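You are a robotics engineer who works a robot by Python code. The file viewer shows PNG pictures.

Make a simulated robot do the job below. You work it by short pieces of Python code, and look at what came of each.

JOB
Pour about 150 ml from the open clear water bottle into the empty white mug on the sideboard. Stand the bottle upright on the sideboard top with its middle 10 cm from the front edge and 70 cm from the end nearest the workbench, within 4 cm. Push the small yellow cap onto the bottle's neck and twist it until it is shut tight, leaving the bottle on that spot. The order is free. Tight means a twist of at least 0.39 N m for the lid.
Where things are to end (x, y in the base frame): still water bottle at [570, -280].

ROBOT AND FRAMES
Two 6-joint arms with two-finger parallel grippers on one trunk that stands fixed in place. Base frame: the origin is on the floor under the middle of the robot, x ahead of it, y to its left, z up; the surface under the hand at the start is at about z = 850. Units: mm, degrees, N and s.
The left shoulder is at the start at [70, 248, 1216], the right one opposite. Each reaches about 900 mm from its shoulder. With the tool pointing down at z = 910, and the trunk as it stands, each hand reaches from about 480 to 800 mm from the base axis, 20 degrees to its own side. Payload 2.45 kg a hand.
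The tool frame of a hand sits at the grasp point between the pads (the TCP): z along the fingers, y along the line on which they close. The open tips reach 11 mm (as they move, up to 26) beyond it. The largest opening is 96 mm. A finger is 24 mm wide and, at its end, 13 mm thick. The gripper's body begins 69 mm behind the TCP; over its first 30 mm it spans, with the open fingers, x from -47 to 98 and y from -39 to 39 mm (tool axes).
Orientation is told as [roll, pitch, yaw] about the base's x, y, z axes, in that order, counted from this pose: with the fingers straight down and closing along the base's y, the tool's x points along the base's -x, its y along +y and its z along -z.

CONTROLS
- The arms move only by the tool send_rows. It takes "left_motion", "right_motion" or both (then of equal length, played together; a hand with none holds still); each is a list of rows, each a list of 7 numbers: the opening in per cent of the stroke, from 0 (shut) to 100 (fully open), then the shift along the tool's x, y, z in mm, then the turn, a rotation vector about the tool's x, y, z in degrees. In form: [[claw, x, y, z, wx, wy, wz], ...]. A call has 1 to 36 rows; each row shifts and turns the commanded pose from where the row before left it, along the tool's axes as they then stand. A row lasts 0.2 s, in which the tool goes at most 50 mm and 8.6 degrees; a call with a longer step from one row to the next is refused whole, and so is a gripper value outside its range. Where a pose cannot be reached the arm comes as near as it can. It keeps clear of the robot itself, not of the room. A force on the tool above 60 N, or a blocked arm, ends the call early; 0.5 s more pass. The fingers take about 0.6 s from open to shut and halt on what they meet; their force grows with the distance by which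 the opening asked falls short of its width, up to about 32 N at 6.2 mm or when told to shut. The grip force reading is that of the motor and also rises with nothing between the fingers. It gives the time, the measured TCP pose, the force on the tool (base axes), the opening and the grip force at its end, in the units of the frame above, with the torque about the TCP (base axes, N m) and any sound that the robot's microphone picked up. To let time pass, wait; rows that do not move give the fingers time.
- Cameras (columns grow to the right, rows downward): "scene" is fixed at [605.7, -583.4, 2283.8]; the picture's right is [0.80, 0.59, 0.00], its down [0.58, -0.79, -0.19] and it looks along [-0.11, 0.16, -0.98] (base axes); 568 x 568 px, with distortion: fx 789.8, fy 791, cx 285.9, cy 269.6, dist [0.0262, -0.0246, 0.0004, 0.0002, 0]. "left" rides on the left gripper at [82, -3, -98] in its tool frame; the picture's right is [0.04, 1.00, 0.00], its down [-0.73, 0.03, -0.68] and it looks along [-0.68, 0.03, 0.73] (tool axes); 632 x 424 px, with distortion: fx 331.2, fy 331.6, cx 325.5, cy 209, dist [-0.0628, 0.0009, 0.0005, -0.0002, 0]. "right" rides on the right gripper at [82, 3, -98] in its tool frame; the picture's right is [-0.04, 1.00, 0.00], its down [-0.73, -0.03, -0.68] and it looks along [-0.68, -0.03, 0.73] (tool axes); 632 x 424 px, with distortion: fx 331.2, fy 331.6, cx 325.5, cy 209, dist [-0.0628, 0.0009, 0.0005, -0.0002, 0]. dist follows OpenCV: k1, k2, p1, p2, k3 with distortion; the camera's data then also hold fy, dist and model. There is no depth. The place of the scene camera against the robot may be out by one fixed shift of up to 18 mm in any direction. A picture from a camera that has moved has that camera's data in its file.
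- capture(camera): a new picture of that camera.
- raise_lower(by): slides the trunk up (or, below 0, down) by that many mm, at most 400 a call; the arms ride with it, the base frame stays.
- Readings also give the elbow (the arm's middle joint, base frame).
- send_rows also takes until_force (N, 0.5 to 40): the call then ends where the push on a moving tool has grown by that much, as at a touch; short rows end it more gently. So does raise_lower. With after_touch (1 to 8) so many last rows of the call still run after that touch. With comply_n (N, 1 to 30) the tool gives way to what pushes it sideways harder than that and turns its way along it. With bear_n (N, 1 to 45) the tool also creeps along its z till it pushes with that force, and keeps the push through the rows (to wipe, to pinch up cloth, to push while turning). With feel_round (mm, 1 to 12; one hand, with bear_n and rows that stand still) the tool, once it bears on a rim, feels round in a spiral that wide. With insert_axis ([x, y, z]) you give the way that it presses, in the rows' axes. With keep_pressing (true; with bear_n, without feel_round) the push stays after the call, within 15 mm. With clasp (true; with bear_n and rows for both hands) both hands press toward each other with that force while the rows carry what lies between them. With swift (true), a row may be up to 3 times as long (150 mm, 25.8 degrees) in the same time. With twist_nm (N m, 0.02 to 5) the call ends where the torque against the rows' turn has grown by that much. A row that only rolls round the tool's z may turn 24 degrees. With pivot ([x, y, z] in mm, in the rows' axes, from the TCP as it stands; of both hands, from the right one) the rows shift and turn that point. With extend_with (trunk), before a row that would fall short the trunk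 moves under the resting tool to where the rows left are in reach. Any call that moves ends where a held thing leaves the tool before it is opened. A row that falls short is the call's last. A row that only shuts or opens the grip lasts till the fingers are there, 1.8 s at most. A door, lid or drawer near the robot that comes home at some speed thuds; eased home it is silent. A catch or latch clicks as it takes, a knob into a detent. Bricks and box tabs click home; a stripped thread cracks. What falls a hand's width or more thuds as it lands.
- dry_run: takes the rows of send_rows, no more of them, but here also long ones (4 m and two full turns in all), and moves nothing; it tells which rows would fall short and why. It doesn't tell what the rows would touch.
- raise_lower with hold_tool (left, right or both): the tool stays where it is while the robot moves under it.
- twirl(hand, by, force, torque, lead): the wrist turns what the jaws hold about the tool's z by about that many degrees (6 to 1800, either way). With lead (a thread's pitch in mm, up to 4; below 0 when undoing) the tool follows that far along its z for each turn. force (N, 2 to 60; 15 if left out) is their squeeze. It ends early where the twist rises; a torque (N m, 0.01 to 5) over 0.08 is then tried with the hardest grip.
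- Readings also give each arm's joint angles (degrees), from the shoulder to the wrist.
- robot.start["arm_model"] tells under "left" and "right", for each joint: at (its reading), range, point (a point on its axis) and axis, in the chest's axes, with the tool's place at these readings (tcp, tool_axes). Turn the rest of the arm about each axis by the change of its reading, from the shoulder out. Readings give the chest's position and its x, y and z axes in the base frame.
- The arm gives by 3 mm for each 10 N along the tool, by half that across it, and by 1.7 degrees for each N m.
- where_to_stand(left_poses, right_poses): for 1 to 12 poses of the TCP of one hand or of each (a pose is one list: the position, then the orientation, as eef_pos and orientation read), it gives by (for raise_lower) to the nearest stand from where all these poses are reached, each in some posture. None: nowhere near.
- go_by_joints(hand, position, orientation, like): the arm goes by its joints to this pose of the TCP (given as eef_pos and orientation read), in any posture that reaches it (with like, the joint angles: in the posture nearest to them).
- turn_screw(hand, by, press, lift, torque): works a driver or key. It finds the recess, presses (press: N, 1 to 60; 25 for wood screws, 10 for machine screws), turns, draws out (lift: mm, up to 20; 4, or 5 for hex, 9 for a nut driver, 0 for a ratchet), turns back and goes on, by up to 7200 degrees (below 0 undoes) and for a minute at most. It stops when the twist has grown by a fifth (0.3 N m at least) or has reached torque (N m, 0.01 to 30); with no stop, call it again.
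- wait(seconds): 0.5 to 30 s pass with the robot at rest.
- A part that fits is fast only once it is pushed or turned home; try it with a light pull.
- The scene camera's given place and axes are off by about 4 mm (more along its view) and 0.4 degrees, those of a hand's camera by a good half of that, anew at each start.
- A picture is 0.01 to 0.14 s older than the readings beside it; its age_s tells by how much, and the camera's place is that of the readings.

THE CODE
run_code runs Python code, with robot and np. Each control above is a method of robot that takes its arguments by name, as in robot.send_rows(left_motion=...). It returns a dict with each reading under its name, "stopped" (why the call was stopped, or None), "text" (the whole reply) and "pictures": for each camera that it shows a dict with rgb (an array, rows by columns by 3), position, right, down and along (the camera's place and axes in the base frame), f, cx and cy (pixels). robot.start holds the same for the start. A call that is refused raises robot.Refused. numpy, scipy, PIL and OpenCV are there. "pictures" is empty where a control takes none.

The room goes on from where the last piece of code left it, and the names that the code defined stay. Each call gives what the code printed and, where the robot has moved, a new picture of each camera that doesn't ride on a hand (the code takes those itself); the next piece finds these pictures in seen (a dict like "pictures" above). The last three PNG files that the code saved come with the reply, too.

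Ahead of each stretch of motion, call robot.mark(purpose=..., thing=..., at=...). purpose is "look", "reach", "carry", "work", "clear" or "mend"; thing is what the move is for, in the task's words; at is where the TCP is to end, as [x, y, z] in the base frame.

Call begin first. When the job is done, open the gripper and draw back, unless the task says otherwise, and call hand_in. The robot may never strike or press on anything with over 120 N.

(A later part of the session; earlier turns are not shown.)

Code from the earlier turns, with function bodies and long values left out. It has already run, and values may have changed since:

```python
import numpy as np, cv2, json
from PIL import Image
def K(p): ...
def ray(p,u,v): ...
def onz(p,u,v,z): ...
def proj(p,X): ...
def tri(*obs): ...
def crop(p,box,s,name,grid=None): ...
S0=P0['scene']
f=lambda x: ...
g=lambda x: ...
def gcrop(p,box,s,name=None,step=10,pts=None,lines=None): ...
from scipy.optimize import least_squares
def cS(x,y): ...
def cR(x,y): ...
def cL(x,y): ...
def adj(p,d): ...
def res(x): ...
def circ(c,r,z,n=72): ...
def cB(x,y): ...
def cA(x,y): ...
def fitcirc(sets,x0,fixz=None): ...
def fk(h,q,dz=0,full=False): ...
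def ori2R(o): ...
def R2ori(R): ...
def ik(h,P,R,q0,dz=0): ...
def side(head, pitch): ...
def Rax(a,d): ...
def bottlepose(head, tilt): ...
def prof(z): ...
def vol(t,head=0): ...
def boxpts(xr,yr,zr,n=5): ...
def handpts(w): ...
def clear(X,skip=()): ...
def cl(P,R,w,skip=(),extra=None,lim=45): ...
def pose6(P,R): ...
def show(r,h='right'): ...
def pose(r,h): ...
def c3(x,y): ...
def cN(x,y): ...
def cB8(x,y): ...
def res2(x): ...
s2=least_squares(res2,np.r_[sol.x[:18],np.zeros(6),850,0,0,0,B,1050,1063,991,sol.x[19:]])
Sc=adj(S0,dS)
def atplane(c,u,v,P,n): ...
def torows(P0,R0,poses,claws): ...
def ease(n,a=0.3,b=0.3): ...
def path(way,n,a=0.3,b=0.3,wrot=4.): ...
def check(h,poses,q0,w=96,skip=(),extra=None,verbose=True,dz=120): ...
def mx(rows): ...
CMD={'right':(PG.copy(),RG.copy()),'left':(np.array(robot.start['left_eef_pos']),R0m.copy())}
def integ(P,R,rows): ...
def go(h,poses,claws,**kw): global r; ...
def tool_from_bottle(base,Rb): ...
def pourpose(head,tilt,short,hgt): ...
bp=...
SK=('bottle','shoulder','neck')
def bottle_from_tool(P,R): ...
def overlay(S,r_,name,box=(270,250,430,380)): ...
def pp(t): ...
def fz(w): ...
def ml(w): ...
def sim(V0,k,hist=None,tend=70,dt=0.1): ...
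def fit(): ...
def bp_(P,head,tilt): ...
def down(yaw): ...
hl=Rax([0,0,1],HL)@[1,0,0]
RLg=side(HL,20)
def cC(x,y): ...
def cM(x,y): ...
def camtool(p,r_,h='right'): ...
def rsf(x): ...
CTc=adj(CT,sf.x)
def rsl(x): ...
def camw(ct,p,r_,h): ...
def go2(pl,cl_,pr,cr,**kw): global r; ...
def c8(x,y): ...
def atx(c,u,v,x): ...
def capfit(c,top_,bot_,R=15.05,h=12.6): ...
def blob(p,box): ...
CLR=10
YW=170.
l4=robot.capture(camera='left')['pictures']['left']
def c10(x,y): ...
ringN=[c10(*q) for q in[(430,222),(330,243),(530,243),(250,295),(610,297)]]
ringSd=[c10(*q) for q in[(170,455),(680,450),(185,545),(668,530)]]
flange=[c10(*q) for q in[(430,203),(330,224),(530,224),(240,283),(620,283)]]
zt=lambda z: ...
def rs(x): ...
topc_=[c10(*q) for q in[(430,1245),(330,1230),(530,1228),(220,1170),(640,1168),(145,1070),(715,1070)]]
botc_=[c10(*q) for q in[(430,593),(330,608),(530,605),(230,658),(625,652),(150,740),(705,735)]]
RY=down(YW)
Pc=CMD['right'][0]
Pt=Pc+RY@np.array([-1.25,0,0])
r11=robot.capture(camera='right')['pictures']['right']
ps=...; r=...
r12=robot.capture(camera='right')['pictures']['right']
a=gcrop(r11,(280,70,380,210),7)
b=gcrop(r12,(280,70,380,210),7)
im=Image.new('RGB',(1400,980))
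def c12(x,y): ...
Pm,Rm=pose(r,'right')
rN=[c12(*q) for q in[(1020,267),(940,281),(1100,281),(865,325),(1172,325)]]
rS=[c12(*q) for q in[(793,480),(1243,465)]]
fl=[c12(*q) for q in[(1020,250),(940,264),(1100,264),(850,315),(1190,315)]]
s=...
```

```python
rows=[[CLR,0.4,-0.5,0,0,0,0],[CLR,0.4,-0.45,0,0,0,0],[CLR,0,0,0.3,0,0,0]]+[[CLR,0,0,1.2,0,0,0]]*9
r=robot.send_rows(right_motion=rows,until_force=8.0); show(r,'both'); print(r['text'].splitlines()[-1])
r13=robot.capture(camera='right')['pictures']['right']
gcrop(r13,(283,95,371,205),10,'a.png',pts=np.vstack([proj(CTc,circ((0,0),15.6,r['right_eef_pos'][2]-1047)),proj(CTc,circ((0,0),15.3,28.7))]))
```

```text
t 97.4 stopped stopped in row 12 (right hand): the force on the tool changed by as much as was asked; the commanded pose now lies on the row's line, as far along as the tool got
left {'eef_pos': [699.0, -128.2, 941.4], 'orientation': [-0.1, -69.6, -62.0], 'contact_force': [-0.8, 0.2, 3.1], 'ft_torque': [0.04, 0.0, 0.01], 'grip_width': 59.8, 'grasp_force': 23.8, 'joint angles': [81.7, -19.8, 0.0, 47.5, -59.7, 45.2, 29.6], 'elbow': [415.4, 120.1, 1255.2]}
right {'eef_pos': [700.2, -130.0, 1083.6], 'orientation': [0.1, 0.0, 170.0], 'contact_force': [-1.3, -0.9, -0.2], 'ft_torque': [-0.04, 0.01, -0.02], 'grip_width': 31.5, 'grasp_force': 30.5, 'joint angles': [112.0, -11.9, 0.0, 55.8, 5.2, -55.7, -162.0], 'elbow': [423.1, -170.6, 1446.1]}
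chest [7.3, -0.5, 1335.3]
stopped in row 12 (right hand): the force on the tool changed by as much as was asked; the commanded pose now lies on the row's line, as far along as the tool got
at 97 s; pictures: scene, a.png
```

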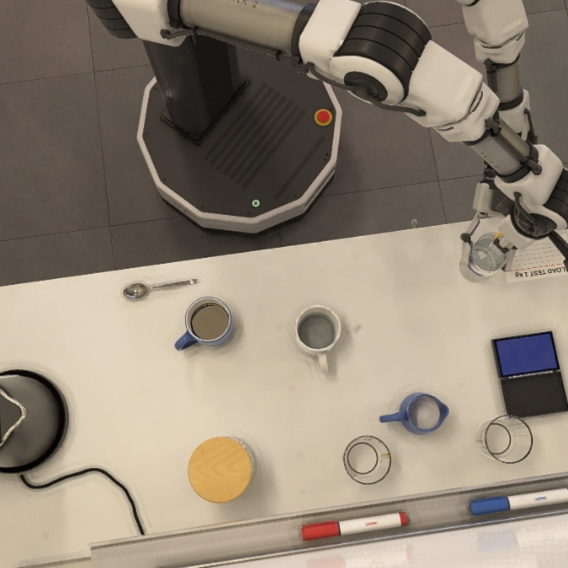

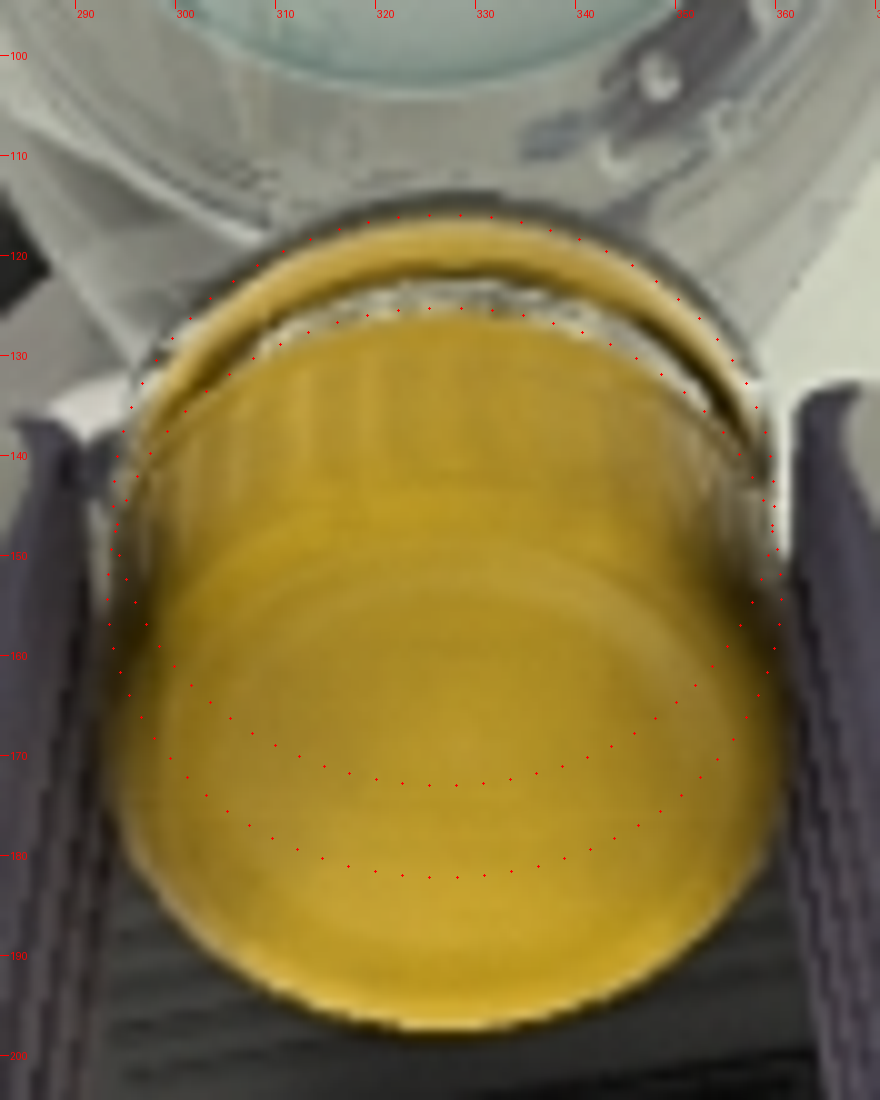

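```python
robot.mark(purpose='work',thing='twist the small yellow cap shut',at=[700,-130,1081])
st=[8,14]+[18]*10+[14,10]+[8]*12; print(sum(st))
r=robot.send_rows(right_motion=[[CLR,0,0,0,0,0,a] for a in st],bear_n=6,twist_nm=0.2); print(r['text'])
r14=robot.capture(camera='right')['pictures']['right']
gcrop(r14,(283,95,371,205),9,'a.png',pts=np.vstack([proj(CTc,circ((0,0),15.6,r['right_eef_pos'][2]-1047)),proj(CTc,circ((0,0),15.3,28.7))]))
l5=robot.capture(camera='left')['pictures']['left']; gcrop(l5,(0,0,632,424),2,'b.png',step=50)
```

```text
322
t: 101.6
left_eef_pos: [701.4, -128.8, 942.2]
left_orientation: [-0.4, -69.6, -61.4]
left_contact_force: [0.0, -1.7, 2.6]
left_ft_torque: [0.05, -0.01, 0.39]
left_grip_width: 60.1
left_grasp_force: 23.1
left_joint angles: [81.7, -19.8, 0.0, 47.3, -59.8, 45.0, 29.9]
left_elbow: [415.4, 120.1, 1255.2]
right_eef_pos: [700.0, -128.7, 1082.8]
right_orientation: [-0.2, 0.2, -81.9]
right_contact_force: [-0.1, 1.9, 0.2]
right_ft_torque: [0.03, -0.05, -0.34]
right_grip_width: 31.5
right_grasp_force: 30.4
right_joint angles: [111.6, -11.9, 0.0, 55.5, 5.3, -55.7, 90.1]
right_elbow: [424.7, -170.8, 1440.6]
right joints allow a turn about the tool's z of: [80.0, -260.0]
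trunk travel left (down, up): [-820.0, 20.0]
chest position: [7.2, -0.8, 1335.4]
chest axes: [[1.0, -0.0001, -0.0046], [0.0001, 1.0, 0.0006], [0.0046, -0.0006, 1.0]]
stopped in row 19 (right hand): the torque grew by the amount asked; the commanded pose is now the measured one
at 102 s; pictures: scene, a.png, b.png
```

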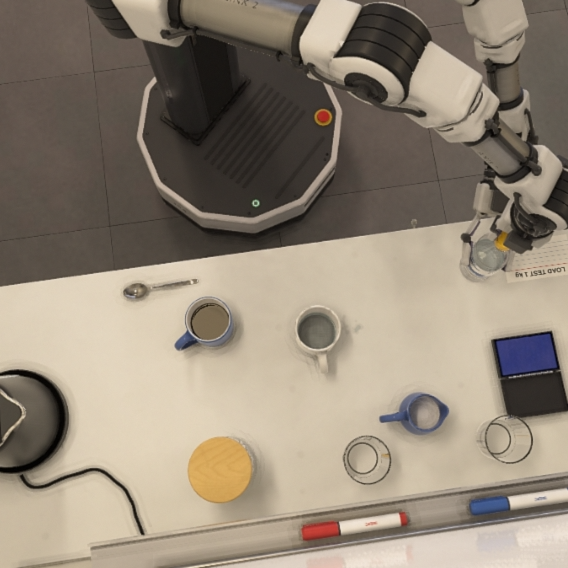

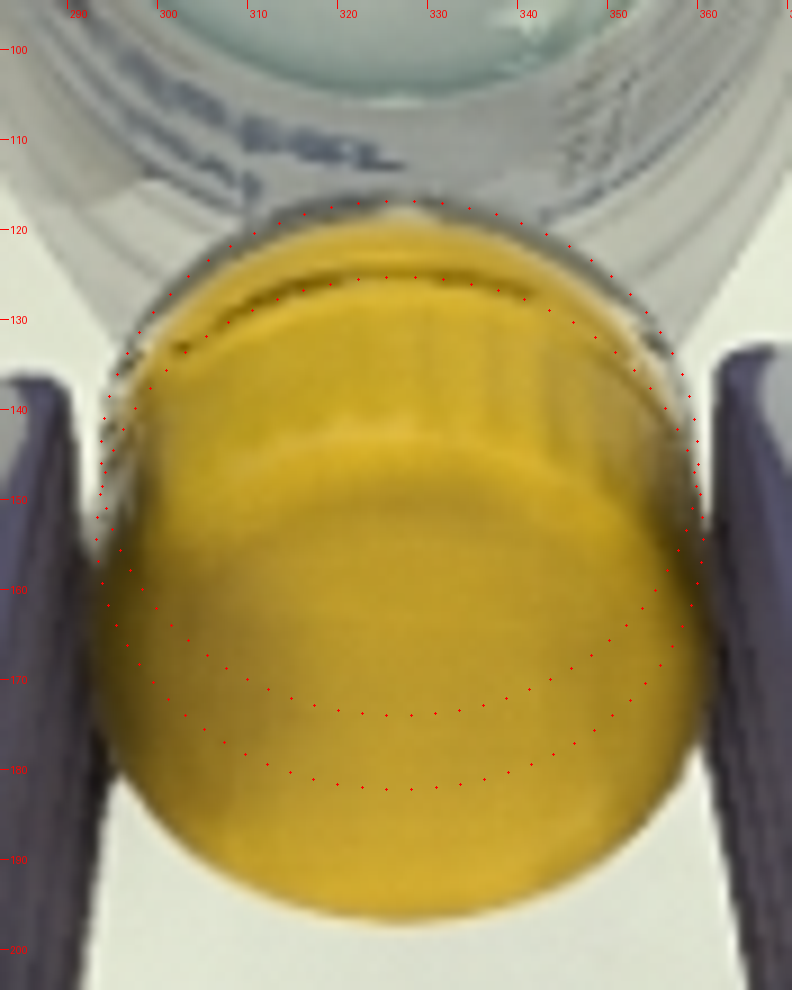

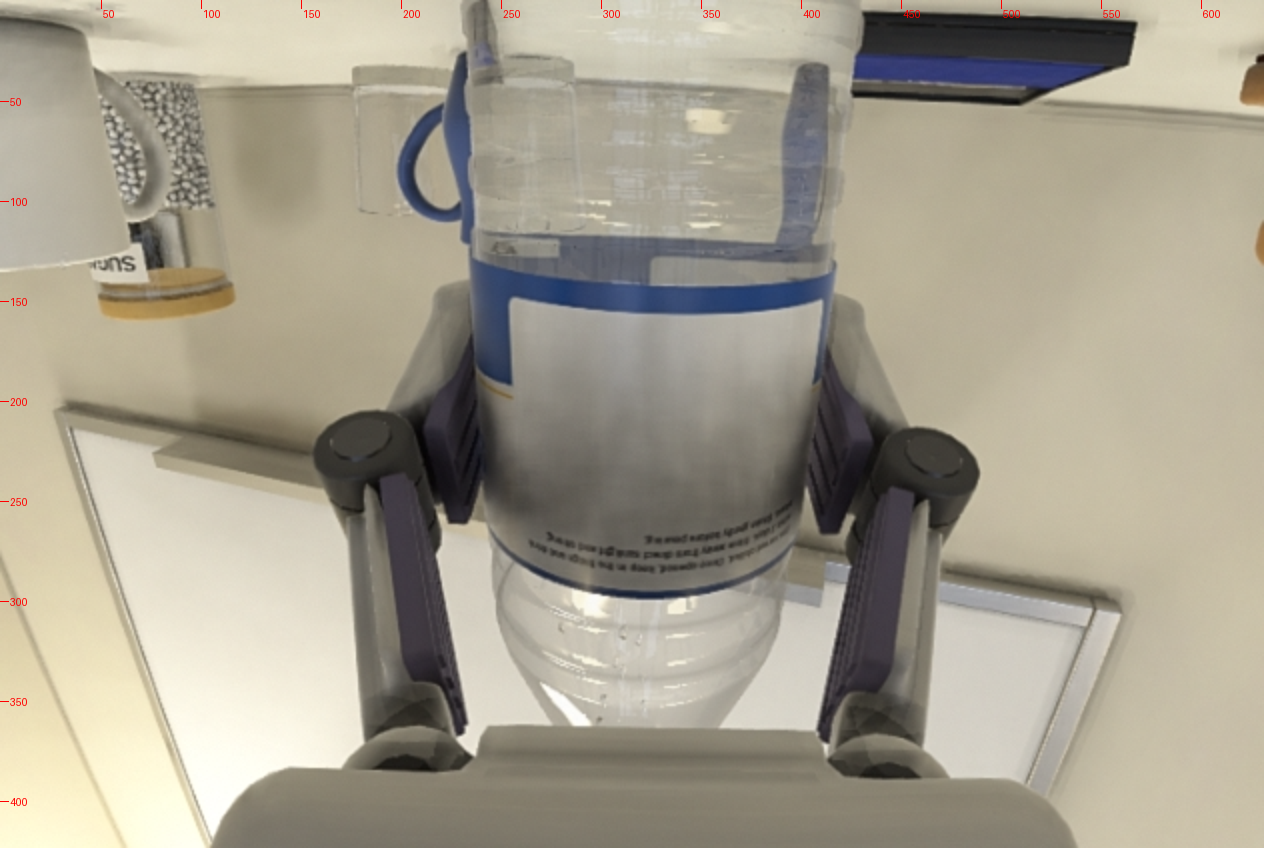

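```python
tot=0; TQ=[]
for k in range(7):
    tz=0.5*(r['right_ft_torque'][2]-r['left_ft_torque'][2])
    if tz>=0.52: break
    a=6 if k==0 else (3 if tz<0.42 else 2)
    n=4 if k==0 else 2
    r=robot.send_rows(right_motion=[[CLR,0,0,0,0,0,a/n]]*n); tot+=a
    print(tot,r['t'],r['stopped'],r['right_orientation'],r['right_eef_pos'],r['right_contact_force'],'R',r['right_ft_torque'],'L',r['left_ft_torque'],r['left_orientation'],[l for l in r['text'].splitlines() if 'sound' in l or 'heard' in l])
    TQ.append((tot,r['right_ft_torque'][2],r['left_ft_torque'][2]))
    if r['stopped']: break
r15=robot.capture(camera='right')['pictures']['right']
gcrop(r15,(283,95,371,205),9,'a.png')
l6=robot.capture(camera='left')['pictures']['left']; gcrop(l6,(0,0,632,424),2,'b.png',step=50)
```

```text
6 102.8 None [-0.2, 0.1, -86.3] [700.0, -128.6, 1082.9] [-0.4, 0.5, 0.7] R [0.02, 0.05, 0.42] L [0.02, -0.01, -0.38] [-0.4, -69.6, -62.7] []
9 103.4 None [-0.4, 0.2, -89.2] [700.2, -128.6, 1082.9] [-1.6, 0.4, -0.1] R [0.03, -0.05, 0.49] L [-0.05, 0.1, -0.51] [-0.6, -69.5, -62.6] []
11 104.4 None [-0.3, 0.2, -92.3] [701.8, -129.1, 1082.1] [0.0, 1.0, 0.3] R [0.05, -0.03, 0.29] L [0.01, -0.05, -0.24] [-0.2, -69.7, -62.1] []
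14 105.3 None [-0.3, -0.1, -94.6] [701.6, -129.3, 1082.2] [-0.7, 0.3, -3.1] R [0.09, 0.07, 0.53] L [0.0, -0.02, -0.51] [-0.2, -69.6, -62.6] []
at 105 s; pictures: scene, a.png, b.png
```

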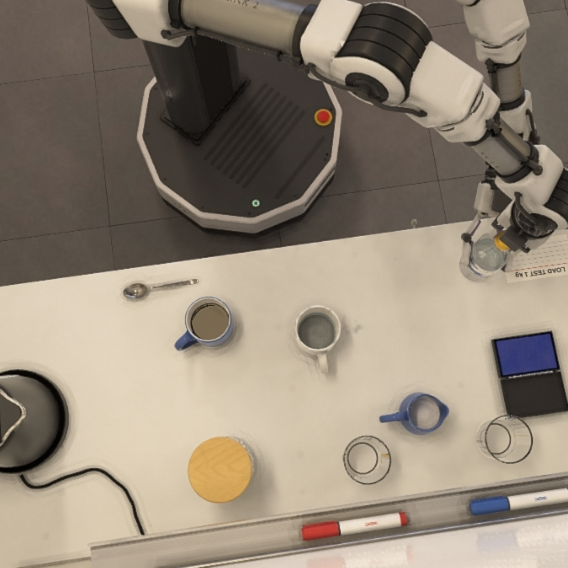

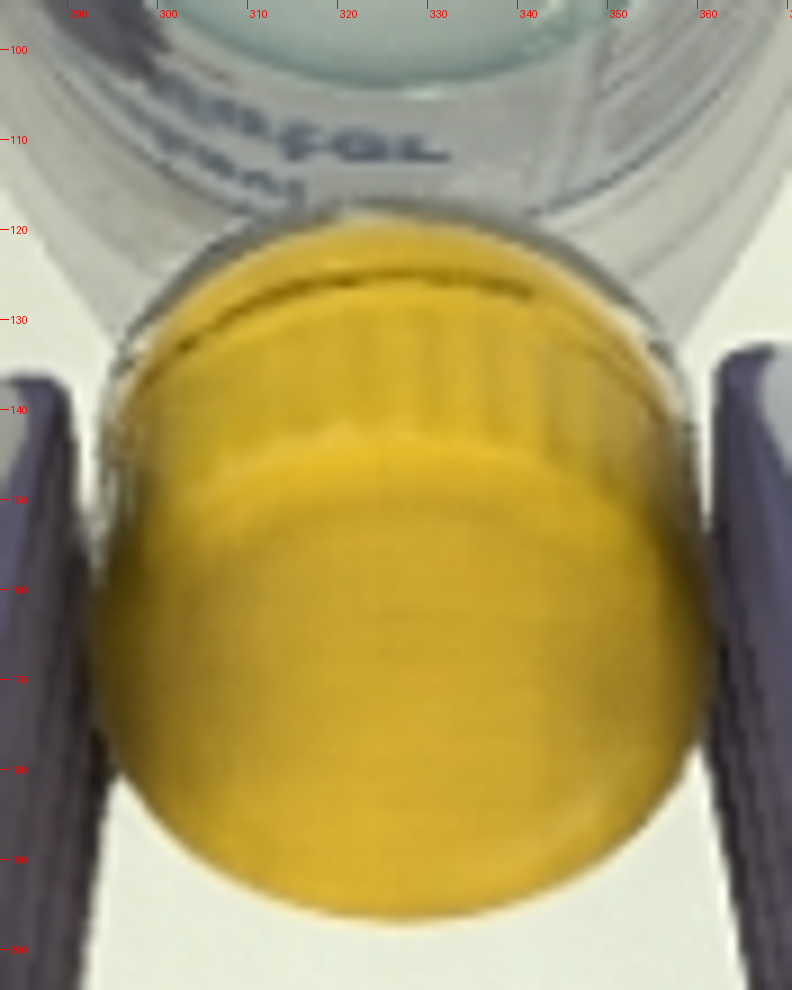

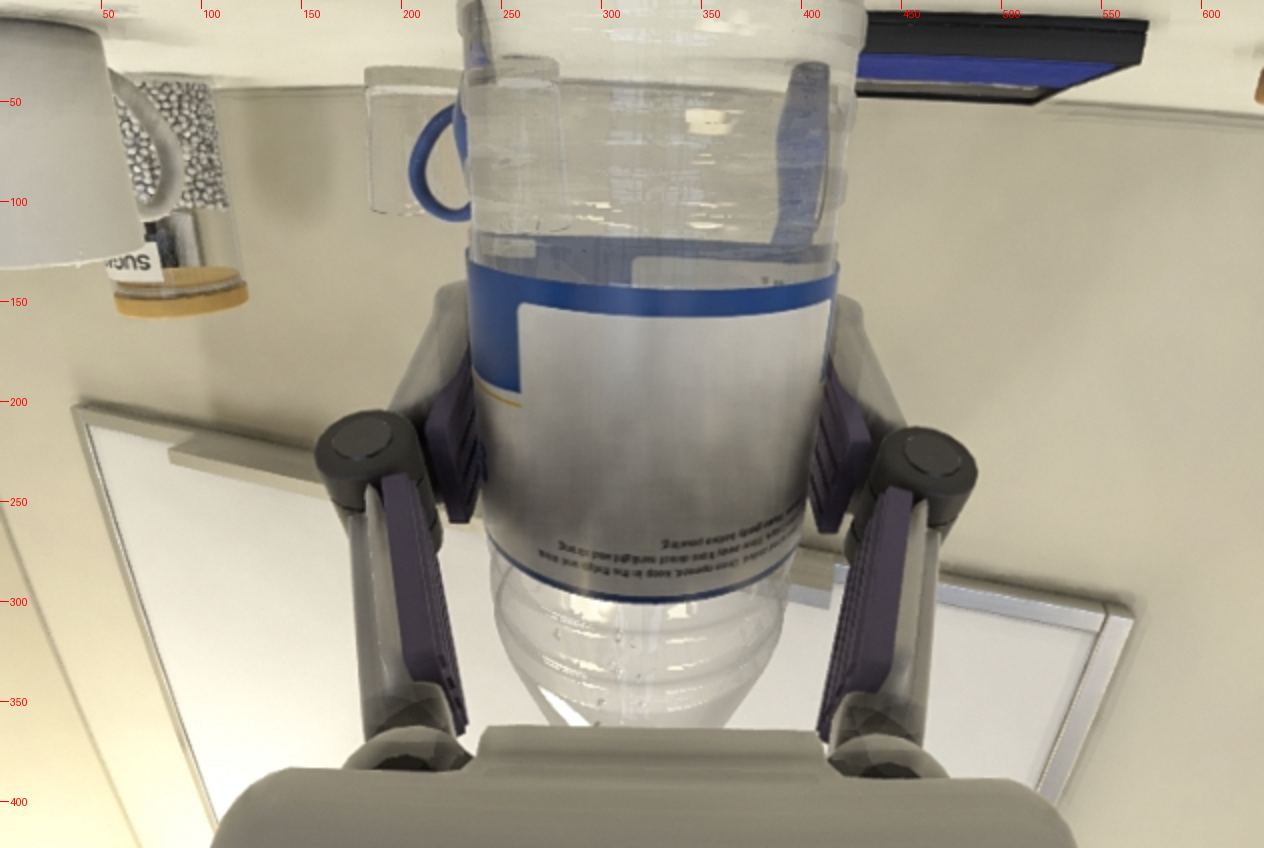

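```python
print(r['text'].splitlines()[-3:])
Pl=CMD['left'][0]
PLo=Pl-125*hl+[0,0,60]
pl=[CMD['left']]*3+path([CMD['left'],(Pl-45*hl+[0,0,14],RLg),(PLo,RLg)],7,0.35,0.35)
robot.mark(purpose='clear',thing='water bottle (left hand lets go)',at=[float(x) for x in PLo])
r=go('left',pl,[72,90,100]+[100]*7); show(r,'right')
Pm,Rm=pose(r,'right'); yw=r['right_orientation'][2]; RF=down(yw)
CMD['right']=(Pm,Rm)
TGT=np.array([570.,-280.]); z0=Pm[2]
way=[(Pm,Rm),(Pm+[-6,-7,16],RF),(np.r_[(Pm[:2]+TGT)/2,z0+28],RF),(np.r_[TGT+[7,8],z0+18],RF),(np.r_[TGT,z0+6],RF)]
ps=path(way,14,0.35,0.4)
check('right',ps,r['right_joint angles'],w=31,skip=SK+('cap',),extra=np.c_[bp[:,:2],z0-850-bp[:,2]])
```

```text
['trunk travel left (down, up): [-820.0, 20.0]', 'chest position: [7.9, -0.5, 1335.4]', 'chest axes: [[1.0, 0.0, -0.0051], [0.0, 1.0, 0.0004], [0.0051, -0.0004, 1.0]]']
(10, np.float64(25.8), np.float64(0.0))
t 108.9 stopped None
left {'eef_pos': [642.5, -19.9, 1001.9], 'orientation': [-0.8, -69.8, -61.4], 'contact_force': [-0.6, 0.4, 0.5], 'ft_torque': [0.0, 0.01, 0.0], 'grip_width': 95.8, 'grasp_force': 0.1, 'joint angles': [100.2, -12.8, 0.0, 85.0, -55.2, 62.5, 14.4], 'elbow': [434.8, 166.6, 1371.3]}
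chest [7.1, 0.5, 1335.8]
cmd [ 639.78  -19.89 1001.  ] [  0. -70. -62.]
t 108.9 stopped None
right {'eef_pos': [702.0, -128.9, 1082.2], 'orientation': [-0.2, -0.3, -95.5], 'contact_force': [0.1, 0.6, -2.8], 'ft_torque': [0.02, 0.01, 0.01], 'grip_width': 31.5, 'grasp_force': 30.7, 'joint angles': [111.6, -12.1, 0.0, 55.5, 5.0, -55.8, 104.0], 'elbow': [422.8, -170.8, 1442.4]}
chest [7.1, 0.5, 1335.8]
[ 701. -131. 1087.] [112. -12.   0.  55.   5. -57. 104.] dq 1 err 0.0 {'table': 5}
[ 697. -135. 1097.] [114. -11.   0.  57.   5. -56. 103.] dq 2 err 0.0 {'table': 14}
[ 690. -143. 1101.] [115. -11.   0.  61.   6. -55. 102.] dq 3 err 0.0 {'table': 19}
[ 679. -155. 1105.] [118. -10.   0.  66.   6. -52. 101.] dq 5 err 0.0 {'table': 22}
[ 665. -171. 1108.] [121.  -9.   0.  71.   6. -49.  99.] dq 6 err 0.0 {'table': 25}
[ 650. -188. 1110.] [123.  -7.   0.  77.   5. -46.  98.] dq 5 err 0.0 {'table': 27}
[ 636. -205. 1110.] [125.  -6.   0.  81.   5. -44.  97.] dq 5 err 0.0 {'table': 27}
[ 622. -221. 1110.] [127.  -4.   0.  86.   3. -41.  96.] dq 4 err 0.0 {'table': 27}
[ 607. -237. 1108.] [128.  -2.   0.  90.   2. -38.  96.] dq 4 err 0.0 {'table': 26}
[ 594. -252. 1106.] [129.   1.   0.  93.  -1. -36.  96.] dq 3 err 0.0 {'table': 23}
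[ 583. -265. 1103.] [130.   2.   0.  96.  -3. -34.  96.] dq 3 err 0.0 {'table': 20}
[ 576. -273. 1100.] [130.   4.   0.  97.  -5. -33.  96.] dq 2 err 0.0 {'table': 17}
[ 572. -278. 1092.] [130.   5.   0.  98.  -6. -32.  97.] dq 1 err 0.0 {'table': 10}
[ 570. -280. 1088.] [129.   5.   0.  98.  -6. -31.  97.] dq 1 err 0.0 {'table': 6}
at 109 s; pictures: scene
```

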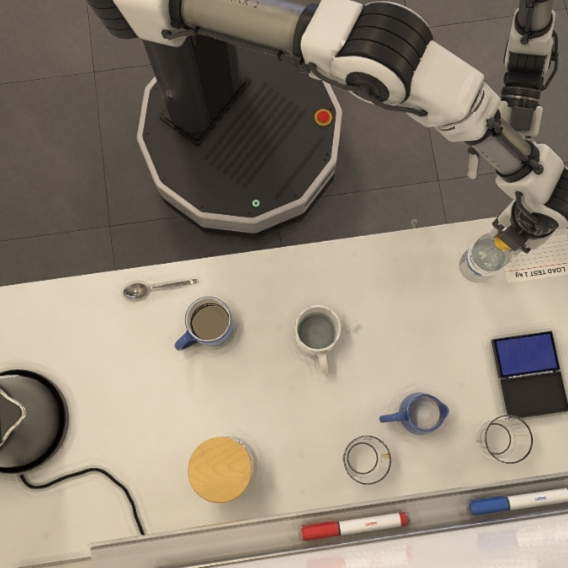

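```python
robot.mark(purpose='carry',thing='capped water bottle',at=[570,-280,1081])
r=go('right',ps,CLR)
if r['stopped'] is None:
    ps=[(np.r_[TGT,z0+z],RF) for z in(4,2.5,1,0,-1,-2,-3,-4,-5,-6)]
    r=go('right',ps,CLR,until_force=3.5)
r16=robot.capture(camera='right')['pictures']['right']; gcrop(r16,(0,0,632,424),2,'a.png',step=50)
l7=robot.capture(camera='left')['pictures']['left']; gcrop(l7,(0,0,632,424),2,'b.png',step=50)
```

```text
(14, np.float64(22.9), np.float64(0.2))
t 112.4 stopped None
right {'eef_pos': [567.6, -280.9, 1087.3], 'orientation': [0.1, 0.3, -95.0], 'contact_force': [0.9, -0.8, -3.6], 'ft_torque': [0.02, 0.01, 0.01], 'grip_width': 31.5, 'grasp_force': 30.2, 'joint angles': [129.7, 5.3, 0.0, 99.3, -6.1, -30.1, 96.3], 'elbow': [379.5, -284.2, 1551.0]}
chest [5.7, -1.6, 1334.7]
cmd [ 570.  -280.  1088.2] [  0.    0.  -95.5]
(10, np.float64(2.0), np.float64(0.0))
t 114.2 stopped stopped in row 6 (right hand): the force on the tool changed by as much as was asked; the commanded pose now lies on the row's line, as far along as the tool got
right {'eef_pos': [567.5, -282.0, 1083.8], 'orientation': [0.1, 0.3, -95.1], 'contact_force': [0.5, -0.3, -2.5], 'ft_torque': [0.01, -0.01, -0.01], 'grip_width': 31.5, 'grasp_force': 30.8, 'joint angles': [129.0, 5.4, 0.0, 99.2, -6.3, -29.5, 96.2], 'elbow': [377.1, -283.7, 1547.6]}
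chest [5.8, -1.7, 1334.7]
cmd [ 567.5 -282.  1083.8] [  0.1   0.3 -95.1]
at 114 s; pictures: scene, a.png, b.png
```

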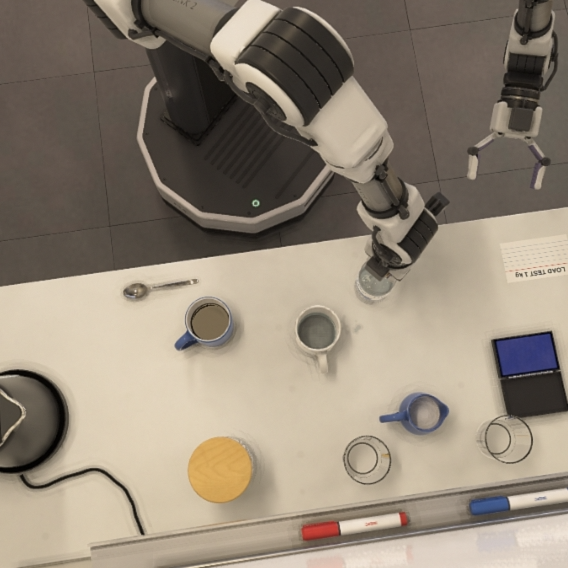

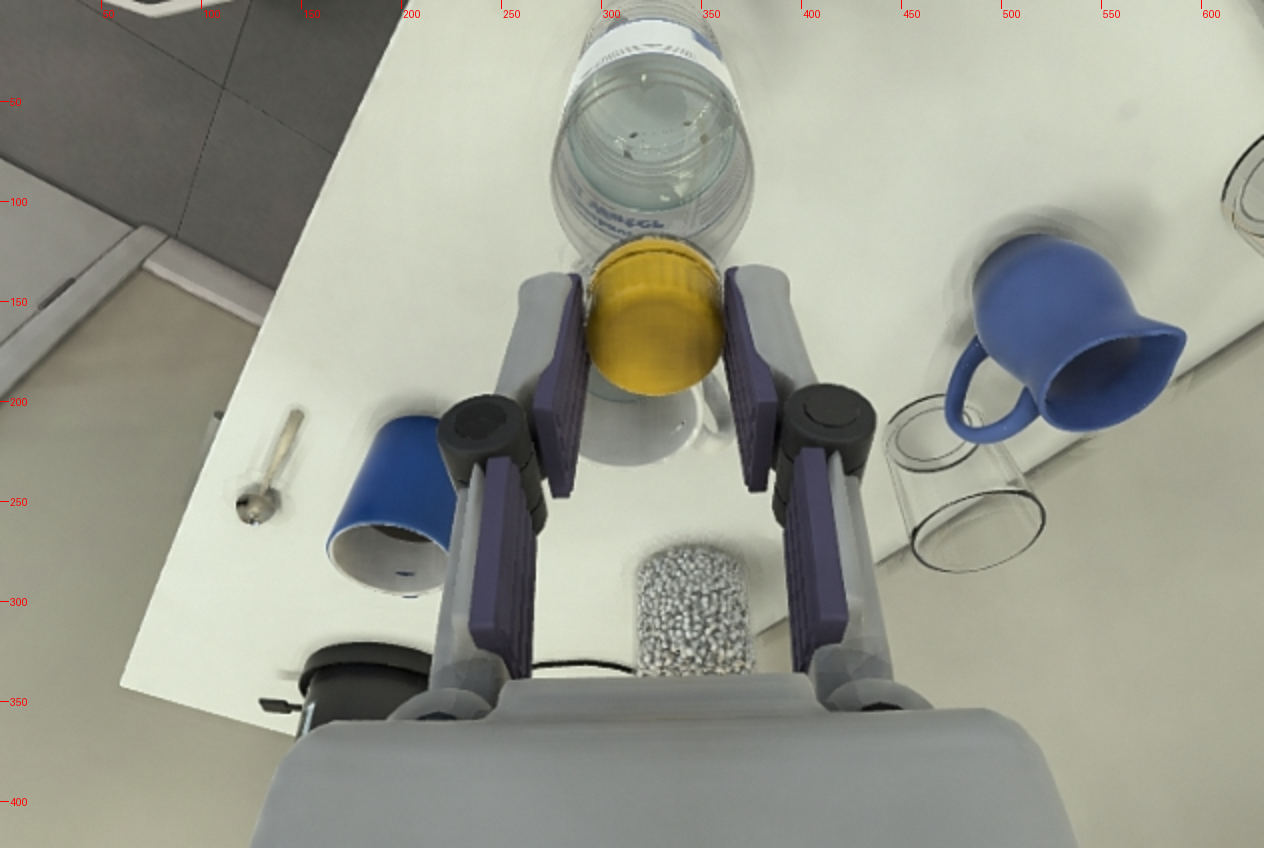

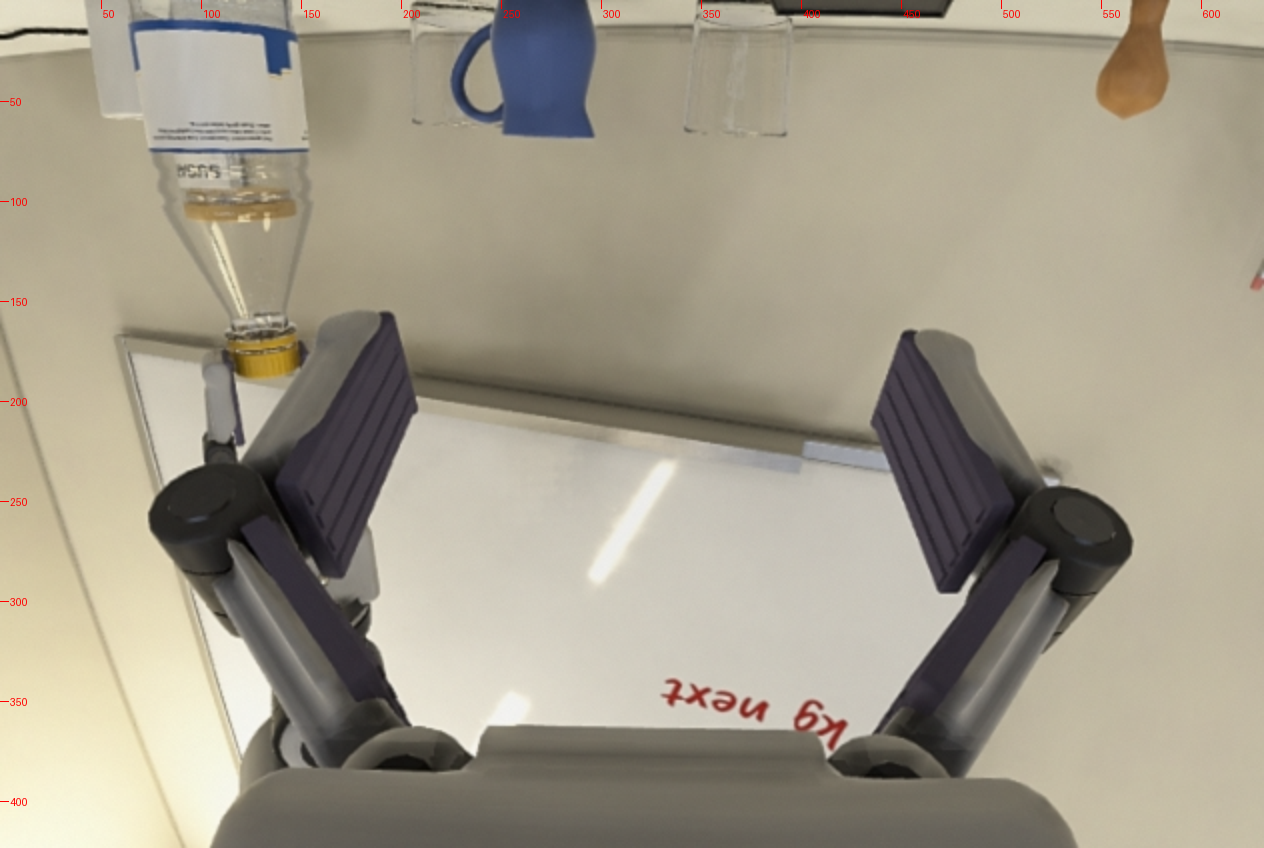

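```python
Pm,Rm=CMD['right']; Pd=Pm-[0,0,1.2]
PO=Pd+[-45,25,115]
ps=[(Pd,Rm)]*4+path([(Pd,Rm),(Pd+[-2,1,40],Rm),(PO,Rm)],7,0.35,0.35)
robot.mark(purpose='clear',thing='capped water bottle',at=[float(x) for x in PO])
r=go('right',ps,[CLR,38,52,65,80,92]+[100]*5); print(r['text'].splitlines()[-1])
SF=robot.capture(camera='scene')['pictures']['scene']
r17=robot.capture(camera='right')['pictures']['right']; l8=robot.capture(camera='left')['pictures']['left']
r17c=camw(CTc,r17,r,'right')
gcrop(r17,(0,0,632,424),2,'a.png',step=50,pts=proj(r17c,circ(TGT,15,1064)))
gcrop(l8,(70,130,190,210),10,'b.png')
d=np.abs(cv2.GaussianBlur(SF['rgb'].astype(float),(0,0),0.8)-cv2.GaussianBlur(S0['rgb'].astype(float),(0,0),0.8)).max(2)
im=Image.new('RGB',(1136,736)); im.paste(Image.fromarray(SF['rgb'][200:]).resize((1136,736),Image.LANCZOS),(0,0)); 
im2=Image.fromarray(np.clip(d[200:]*4,0,255).astype(np.uint8)).resize((1136,736)).convert('RGB'); o=Image.new('RGB',(1136,1472)); o.paste(im,(0,0)); o.paste(im2,(0,736)); o.resize((1020,1322),Image.LANCZOS).save('c.png')
```

```text
(11, np.float64(24.7), np.float64(0.0))
t 117.8 stopped None
right {'eef_pos': [523.2, -254.2, 1194.4], 'orientation': [0.0, 0.2, -95.0], 'contact_force': [-0.5, -0.3, 0.2], 'ft_torque': [0.03, -0.01, 0.03], 'grip_width': 95.9, 'grasp_force': 0.1, 'joint angles': [146.7, 1.5, 0.0, 109.1, -1.7, -37.3, 95.6], 'elbow': [299.8, -255.2, 1632.9]}
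chest [5.2, -1.4, 1334.7]
cmd [ 522.5 -257.  1197.6] [  0.1   0.3 -95.1]
chest axes: [[1.0, 0.0, -0.0045], [0.0, 1.0, 0.0006], [0.0045, -0.0006, 1.0]]
at 118 s; pictures: scene, a.png, b.png, c.png
```

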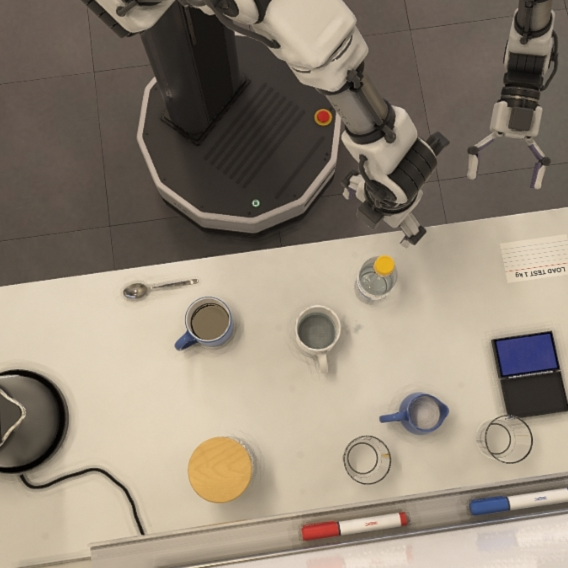

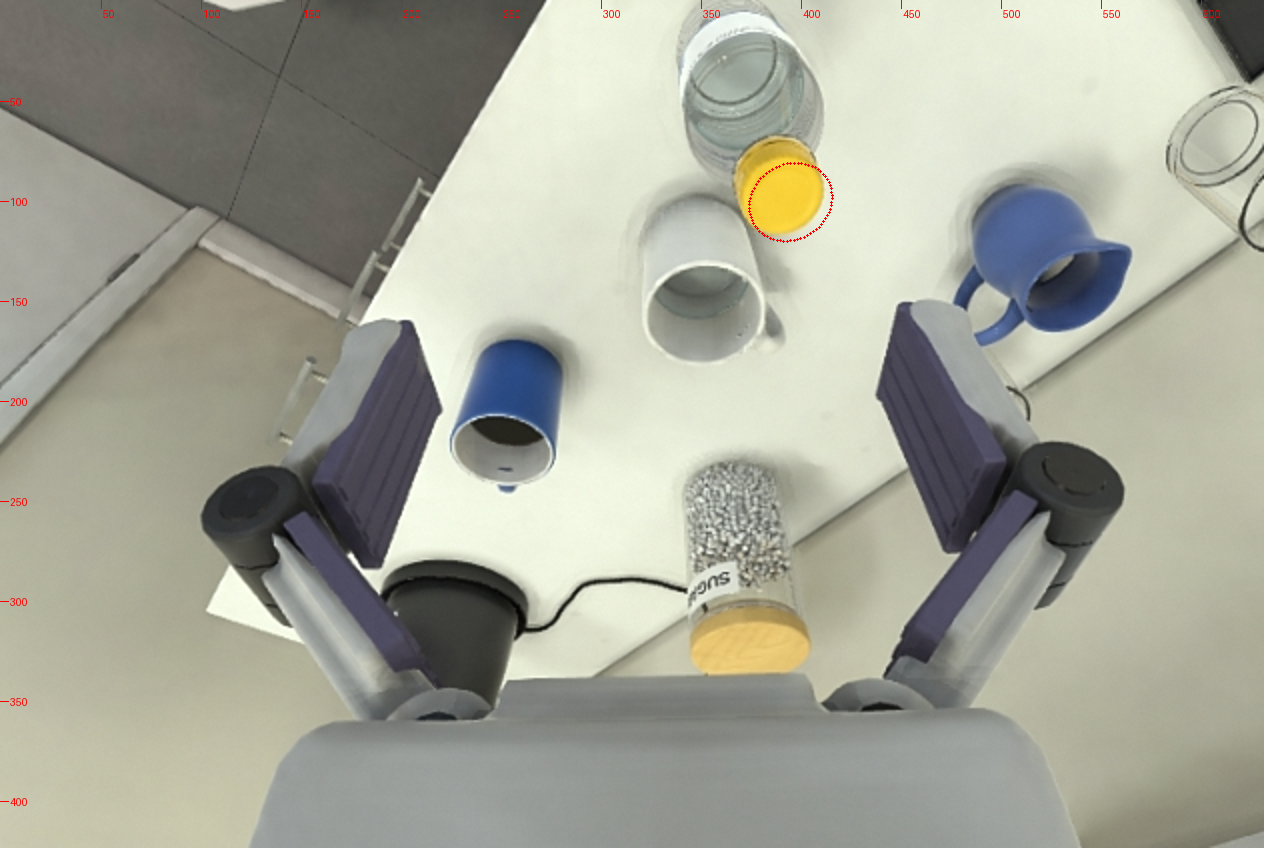

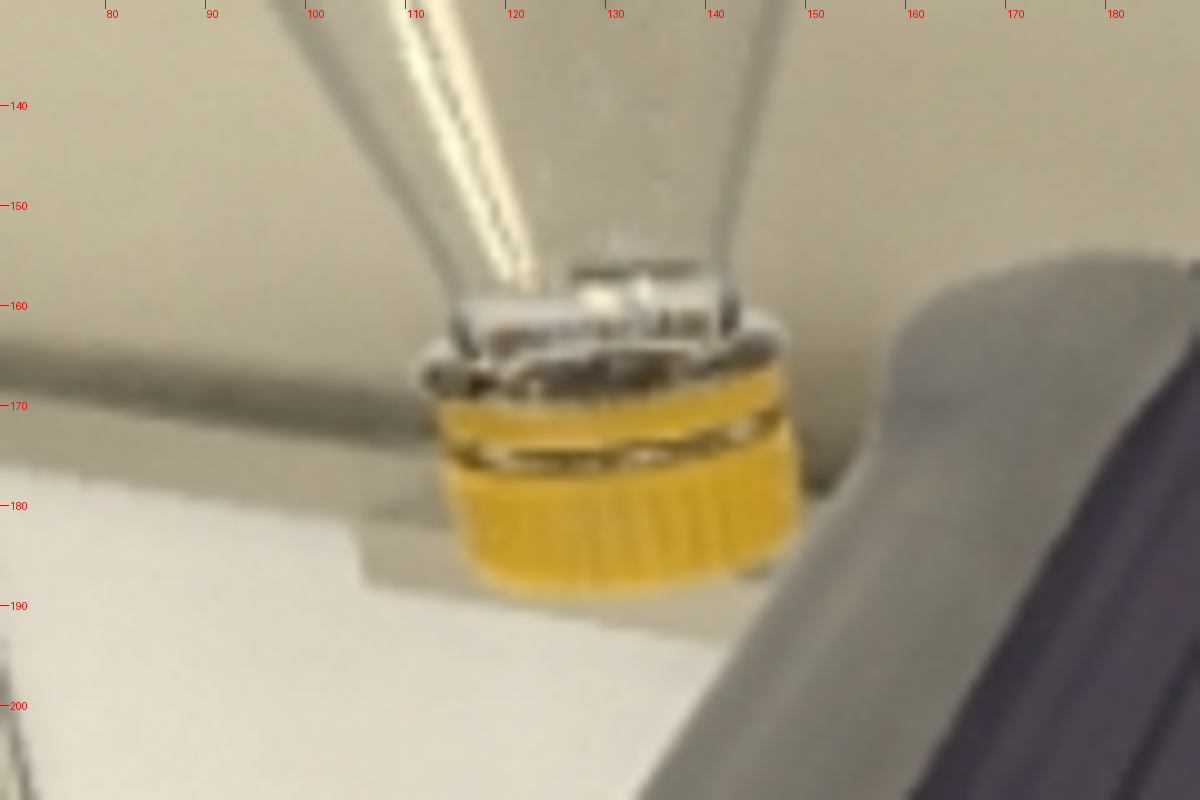

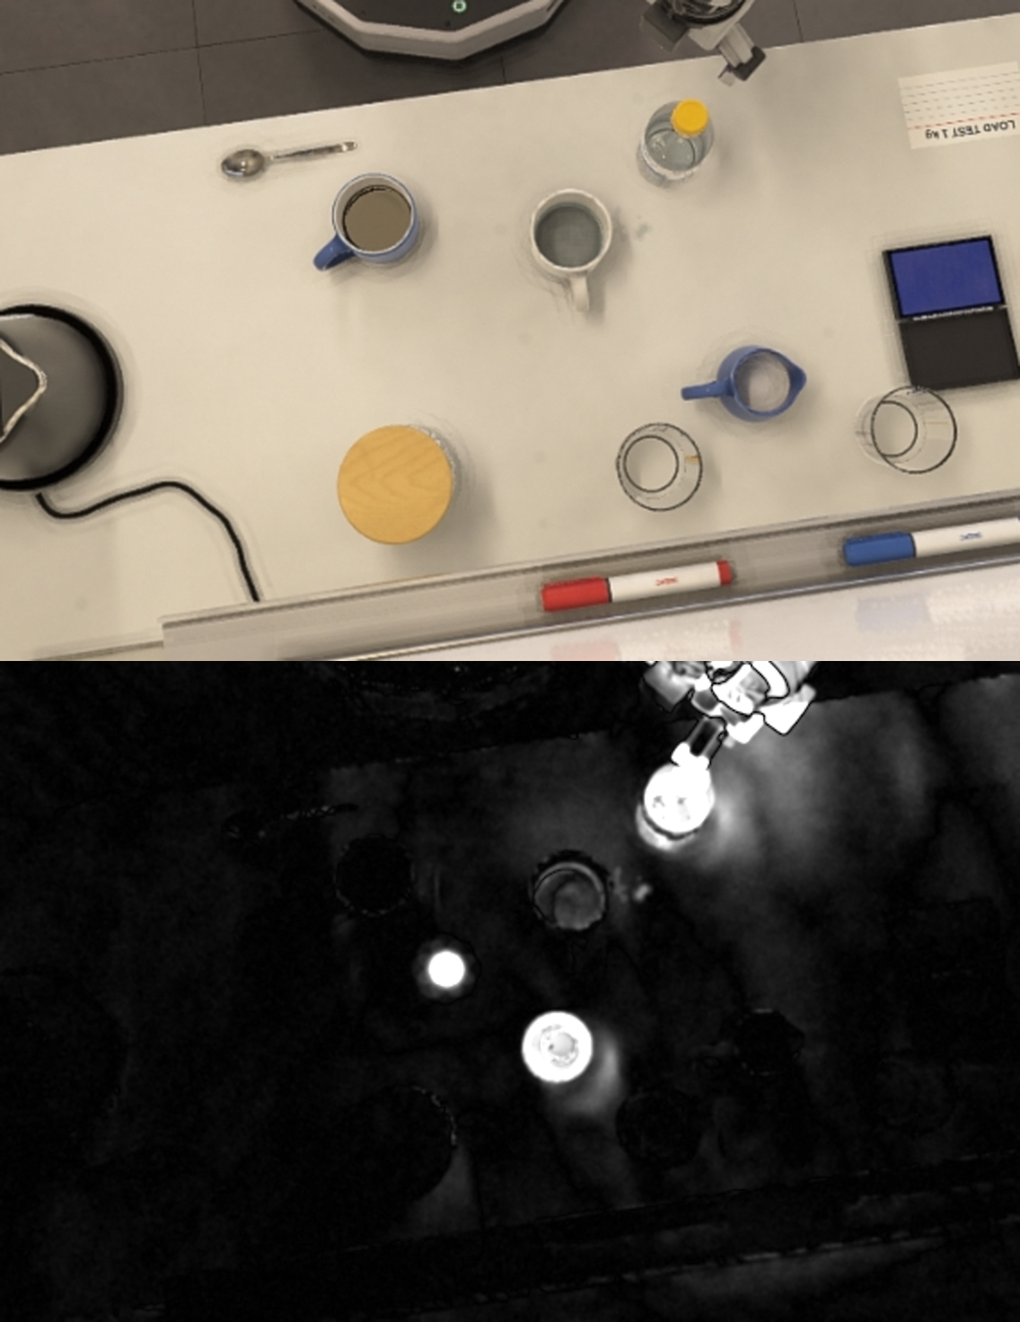

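```python
a=SF['rgb'].astype(int); m=(a[...,0]>190)&(a[...,1]>140)&(a[...,2]<70); m[:245]=0; m[285:]=0; m[:,:365]=0; m[:,405:]=0
yy,xx=np.nonzero(m); Pb=onz(Sc,xx.mean(),yy.mean(),1062); print('bottle (scene)',Pb,' (hand cam)',onz(r17c,g(785),g(194),1064))
e1=onz(Sc,f(0),f(716),849.5)[:2]; e2=onz(Sc,f(1419),f(519),849.5)[:2]; t=(e2-e1)/np.linalg.norm(e2-e1); n=np.array([t[1],-t[0]])
corner=s2.x[33:].reshape(-1,3)[7][:2]
print('from front edge',(Pb[:2]-e1)@n,'from end',(corner-Pb[:2])@t)
```

```text
bottle (scene) [ 570.   -283.15 1062.  ]  (hand cam) [ 568.09 -276.31 1064.  ]
from front edge 99.8170373737379 from end 692.2941603738176
at 118 s; pictures: none, as the robot has not moved
```

Request:
hand_in()

```text
Handed in.
```

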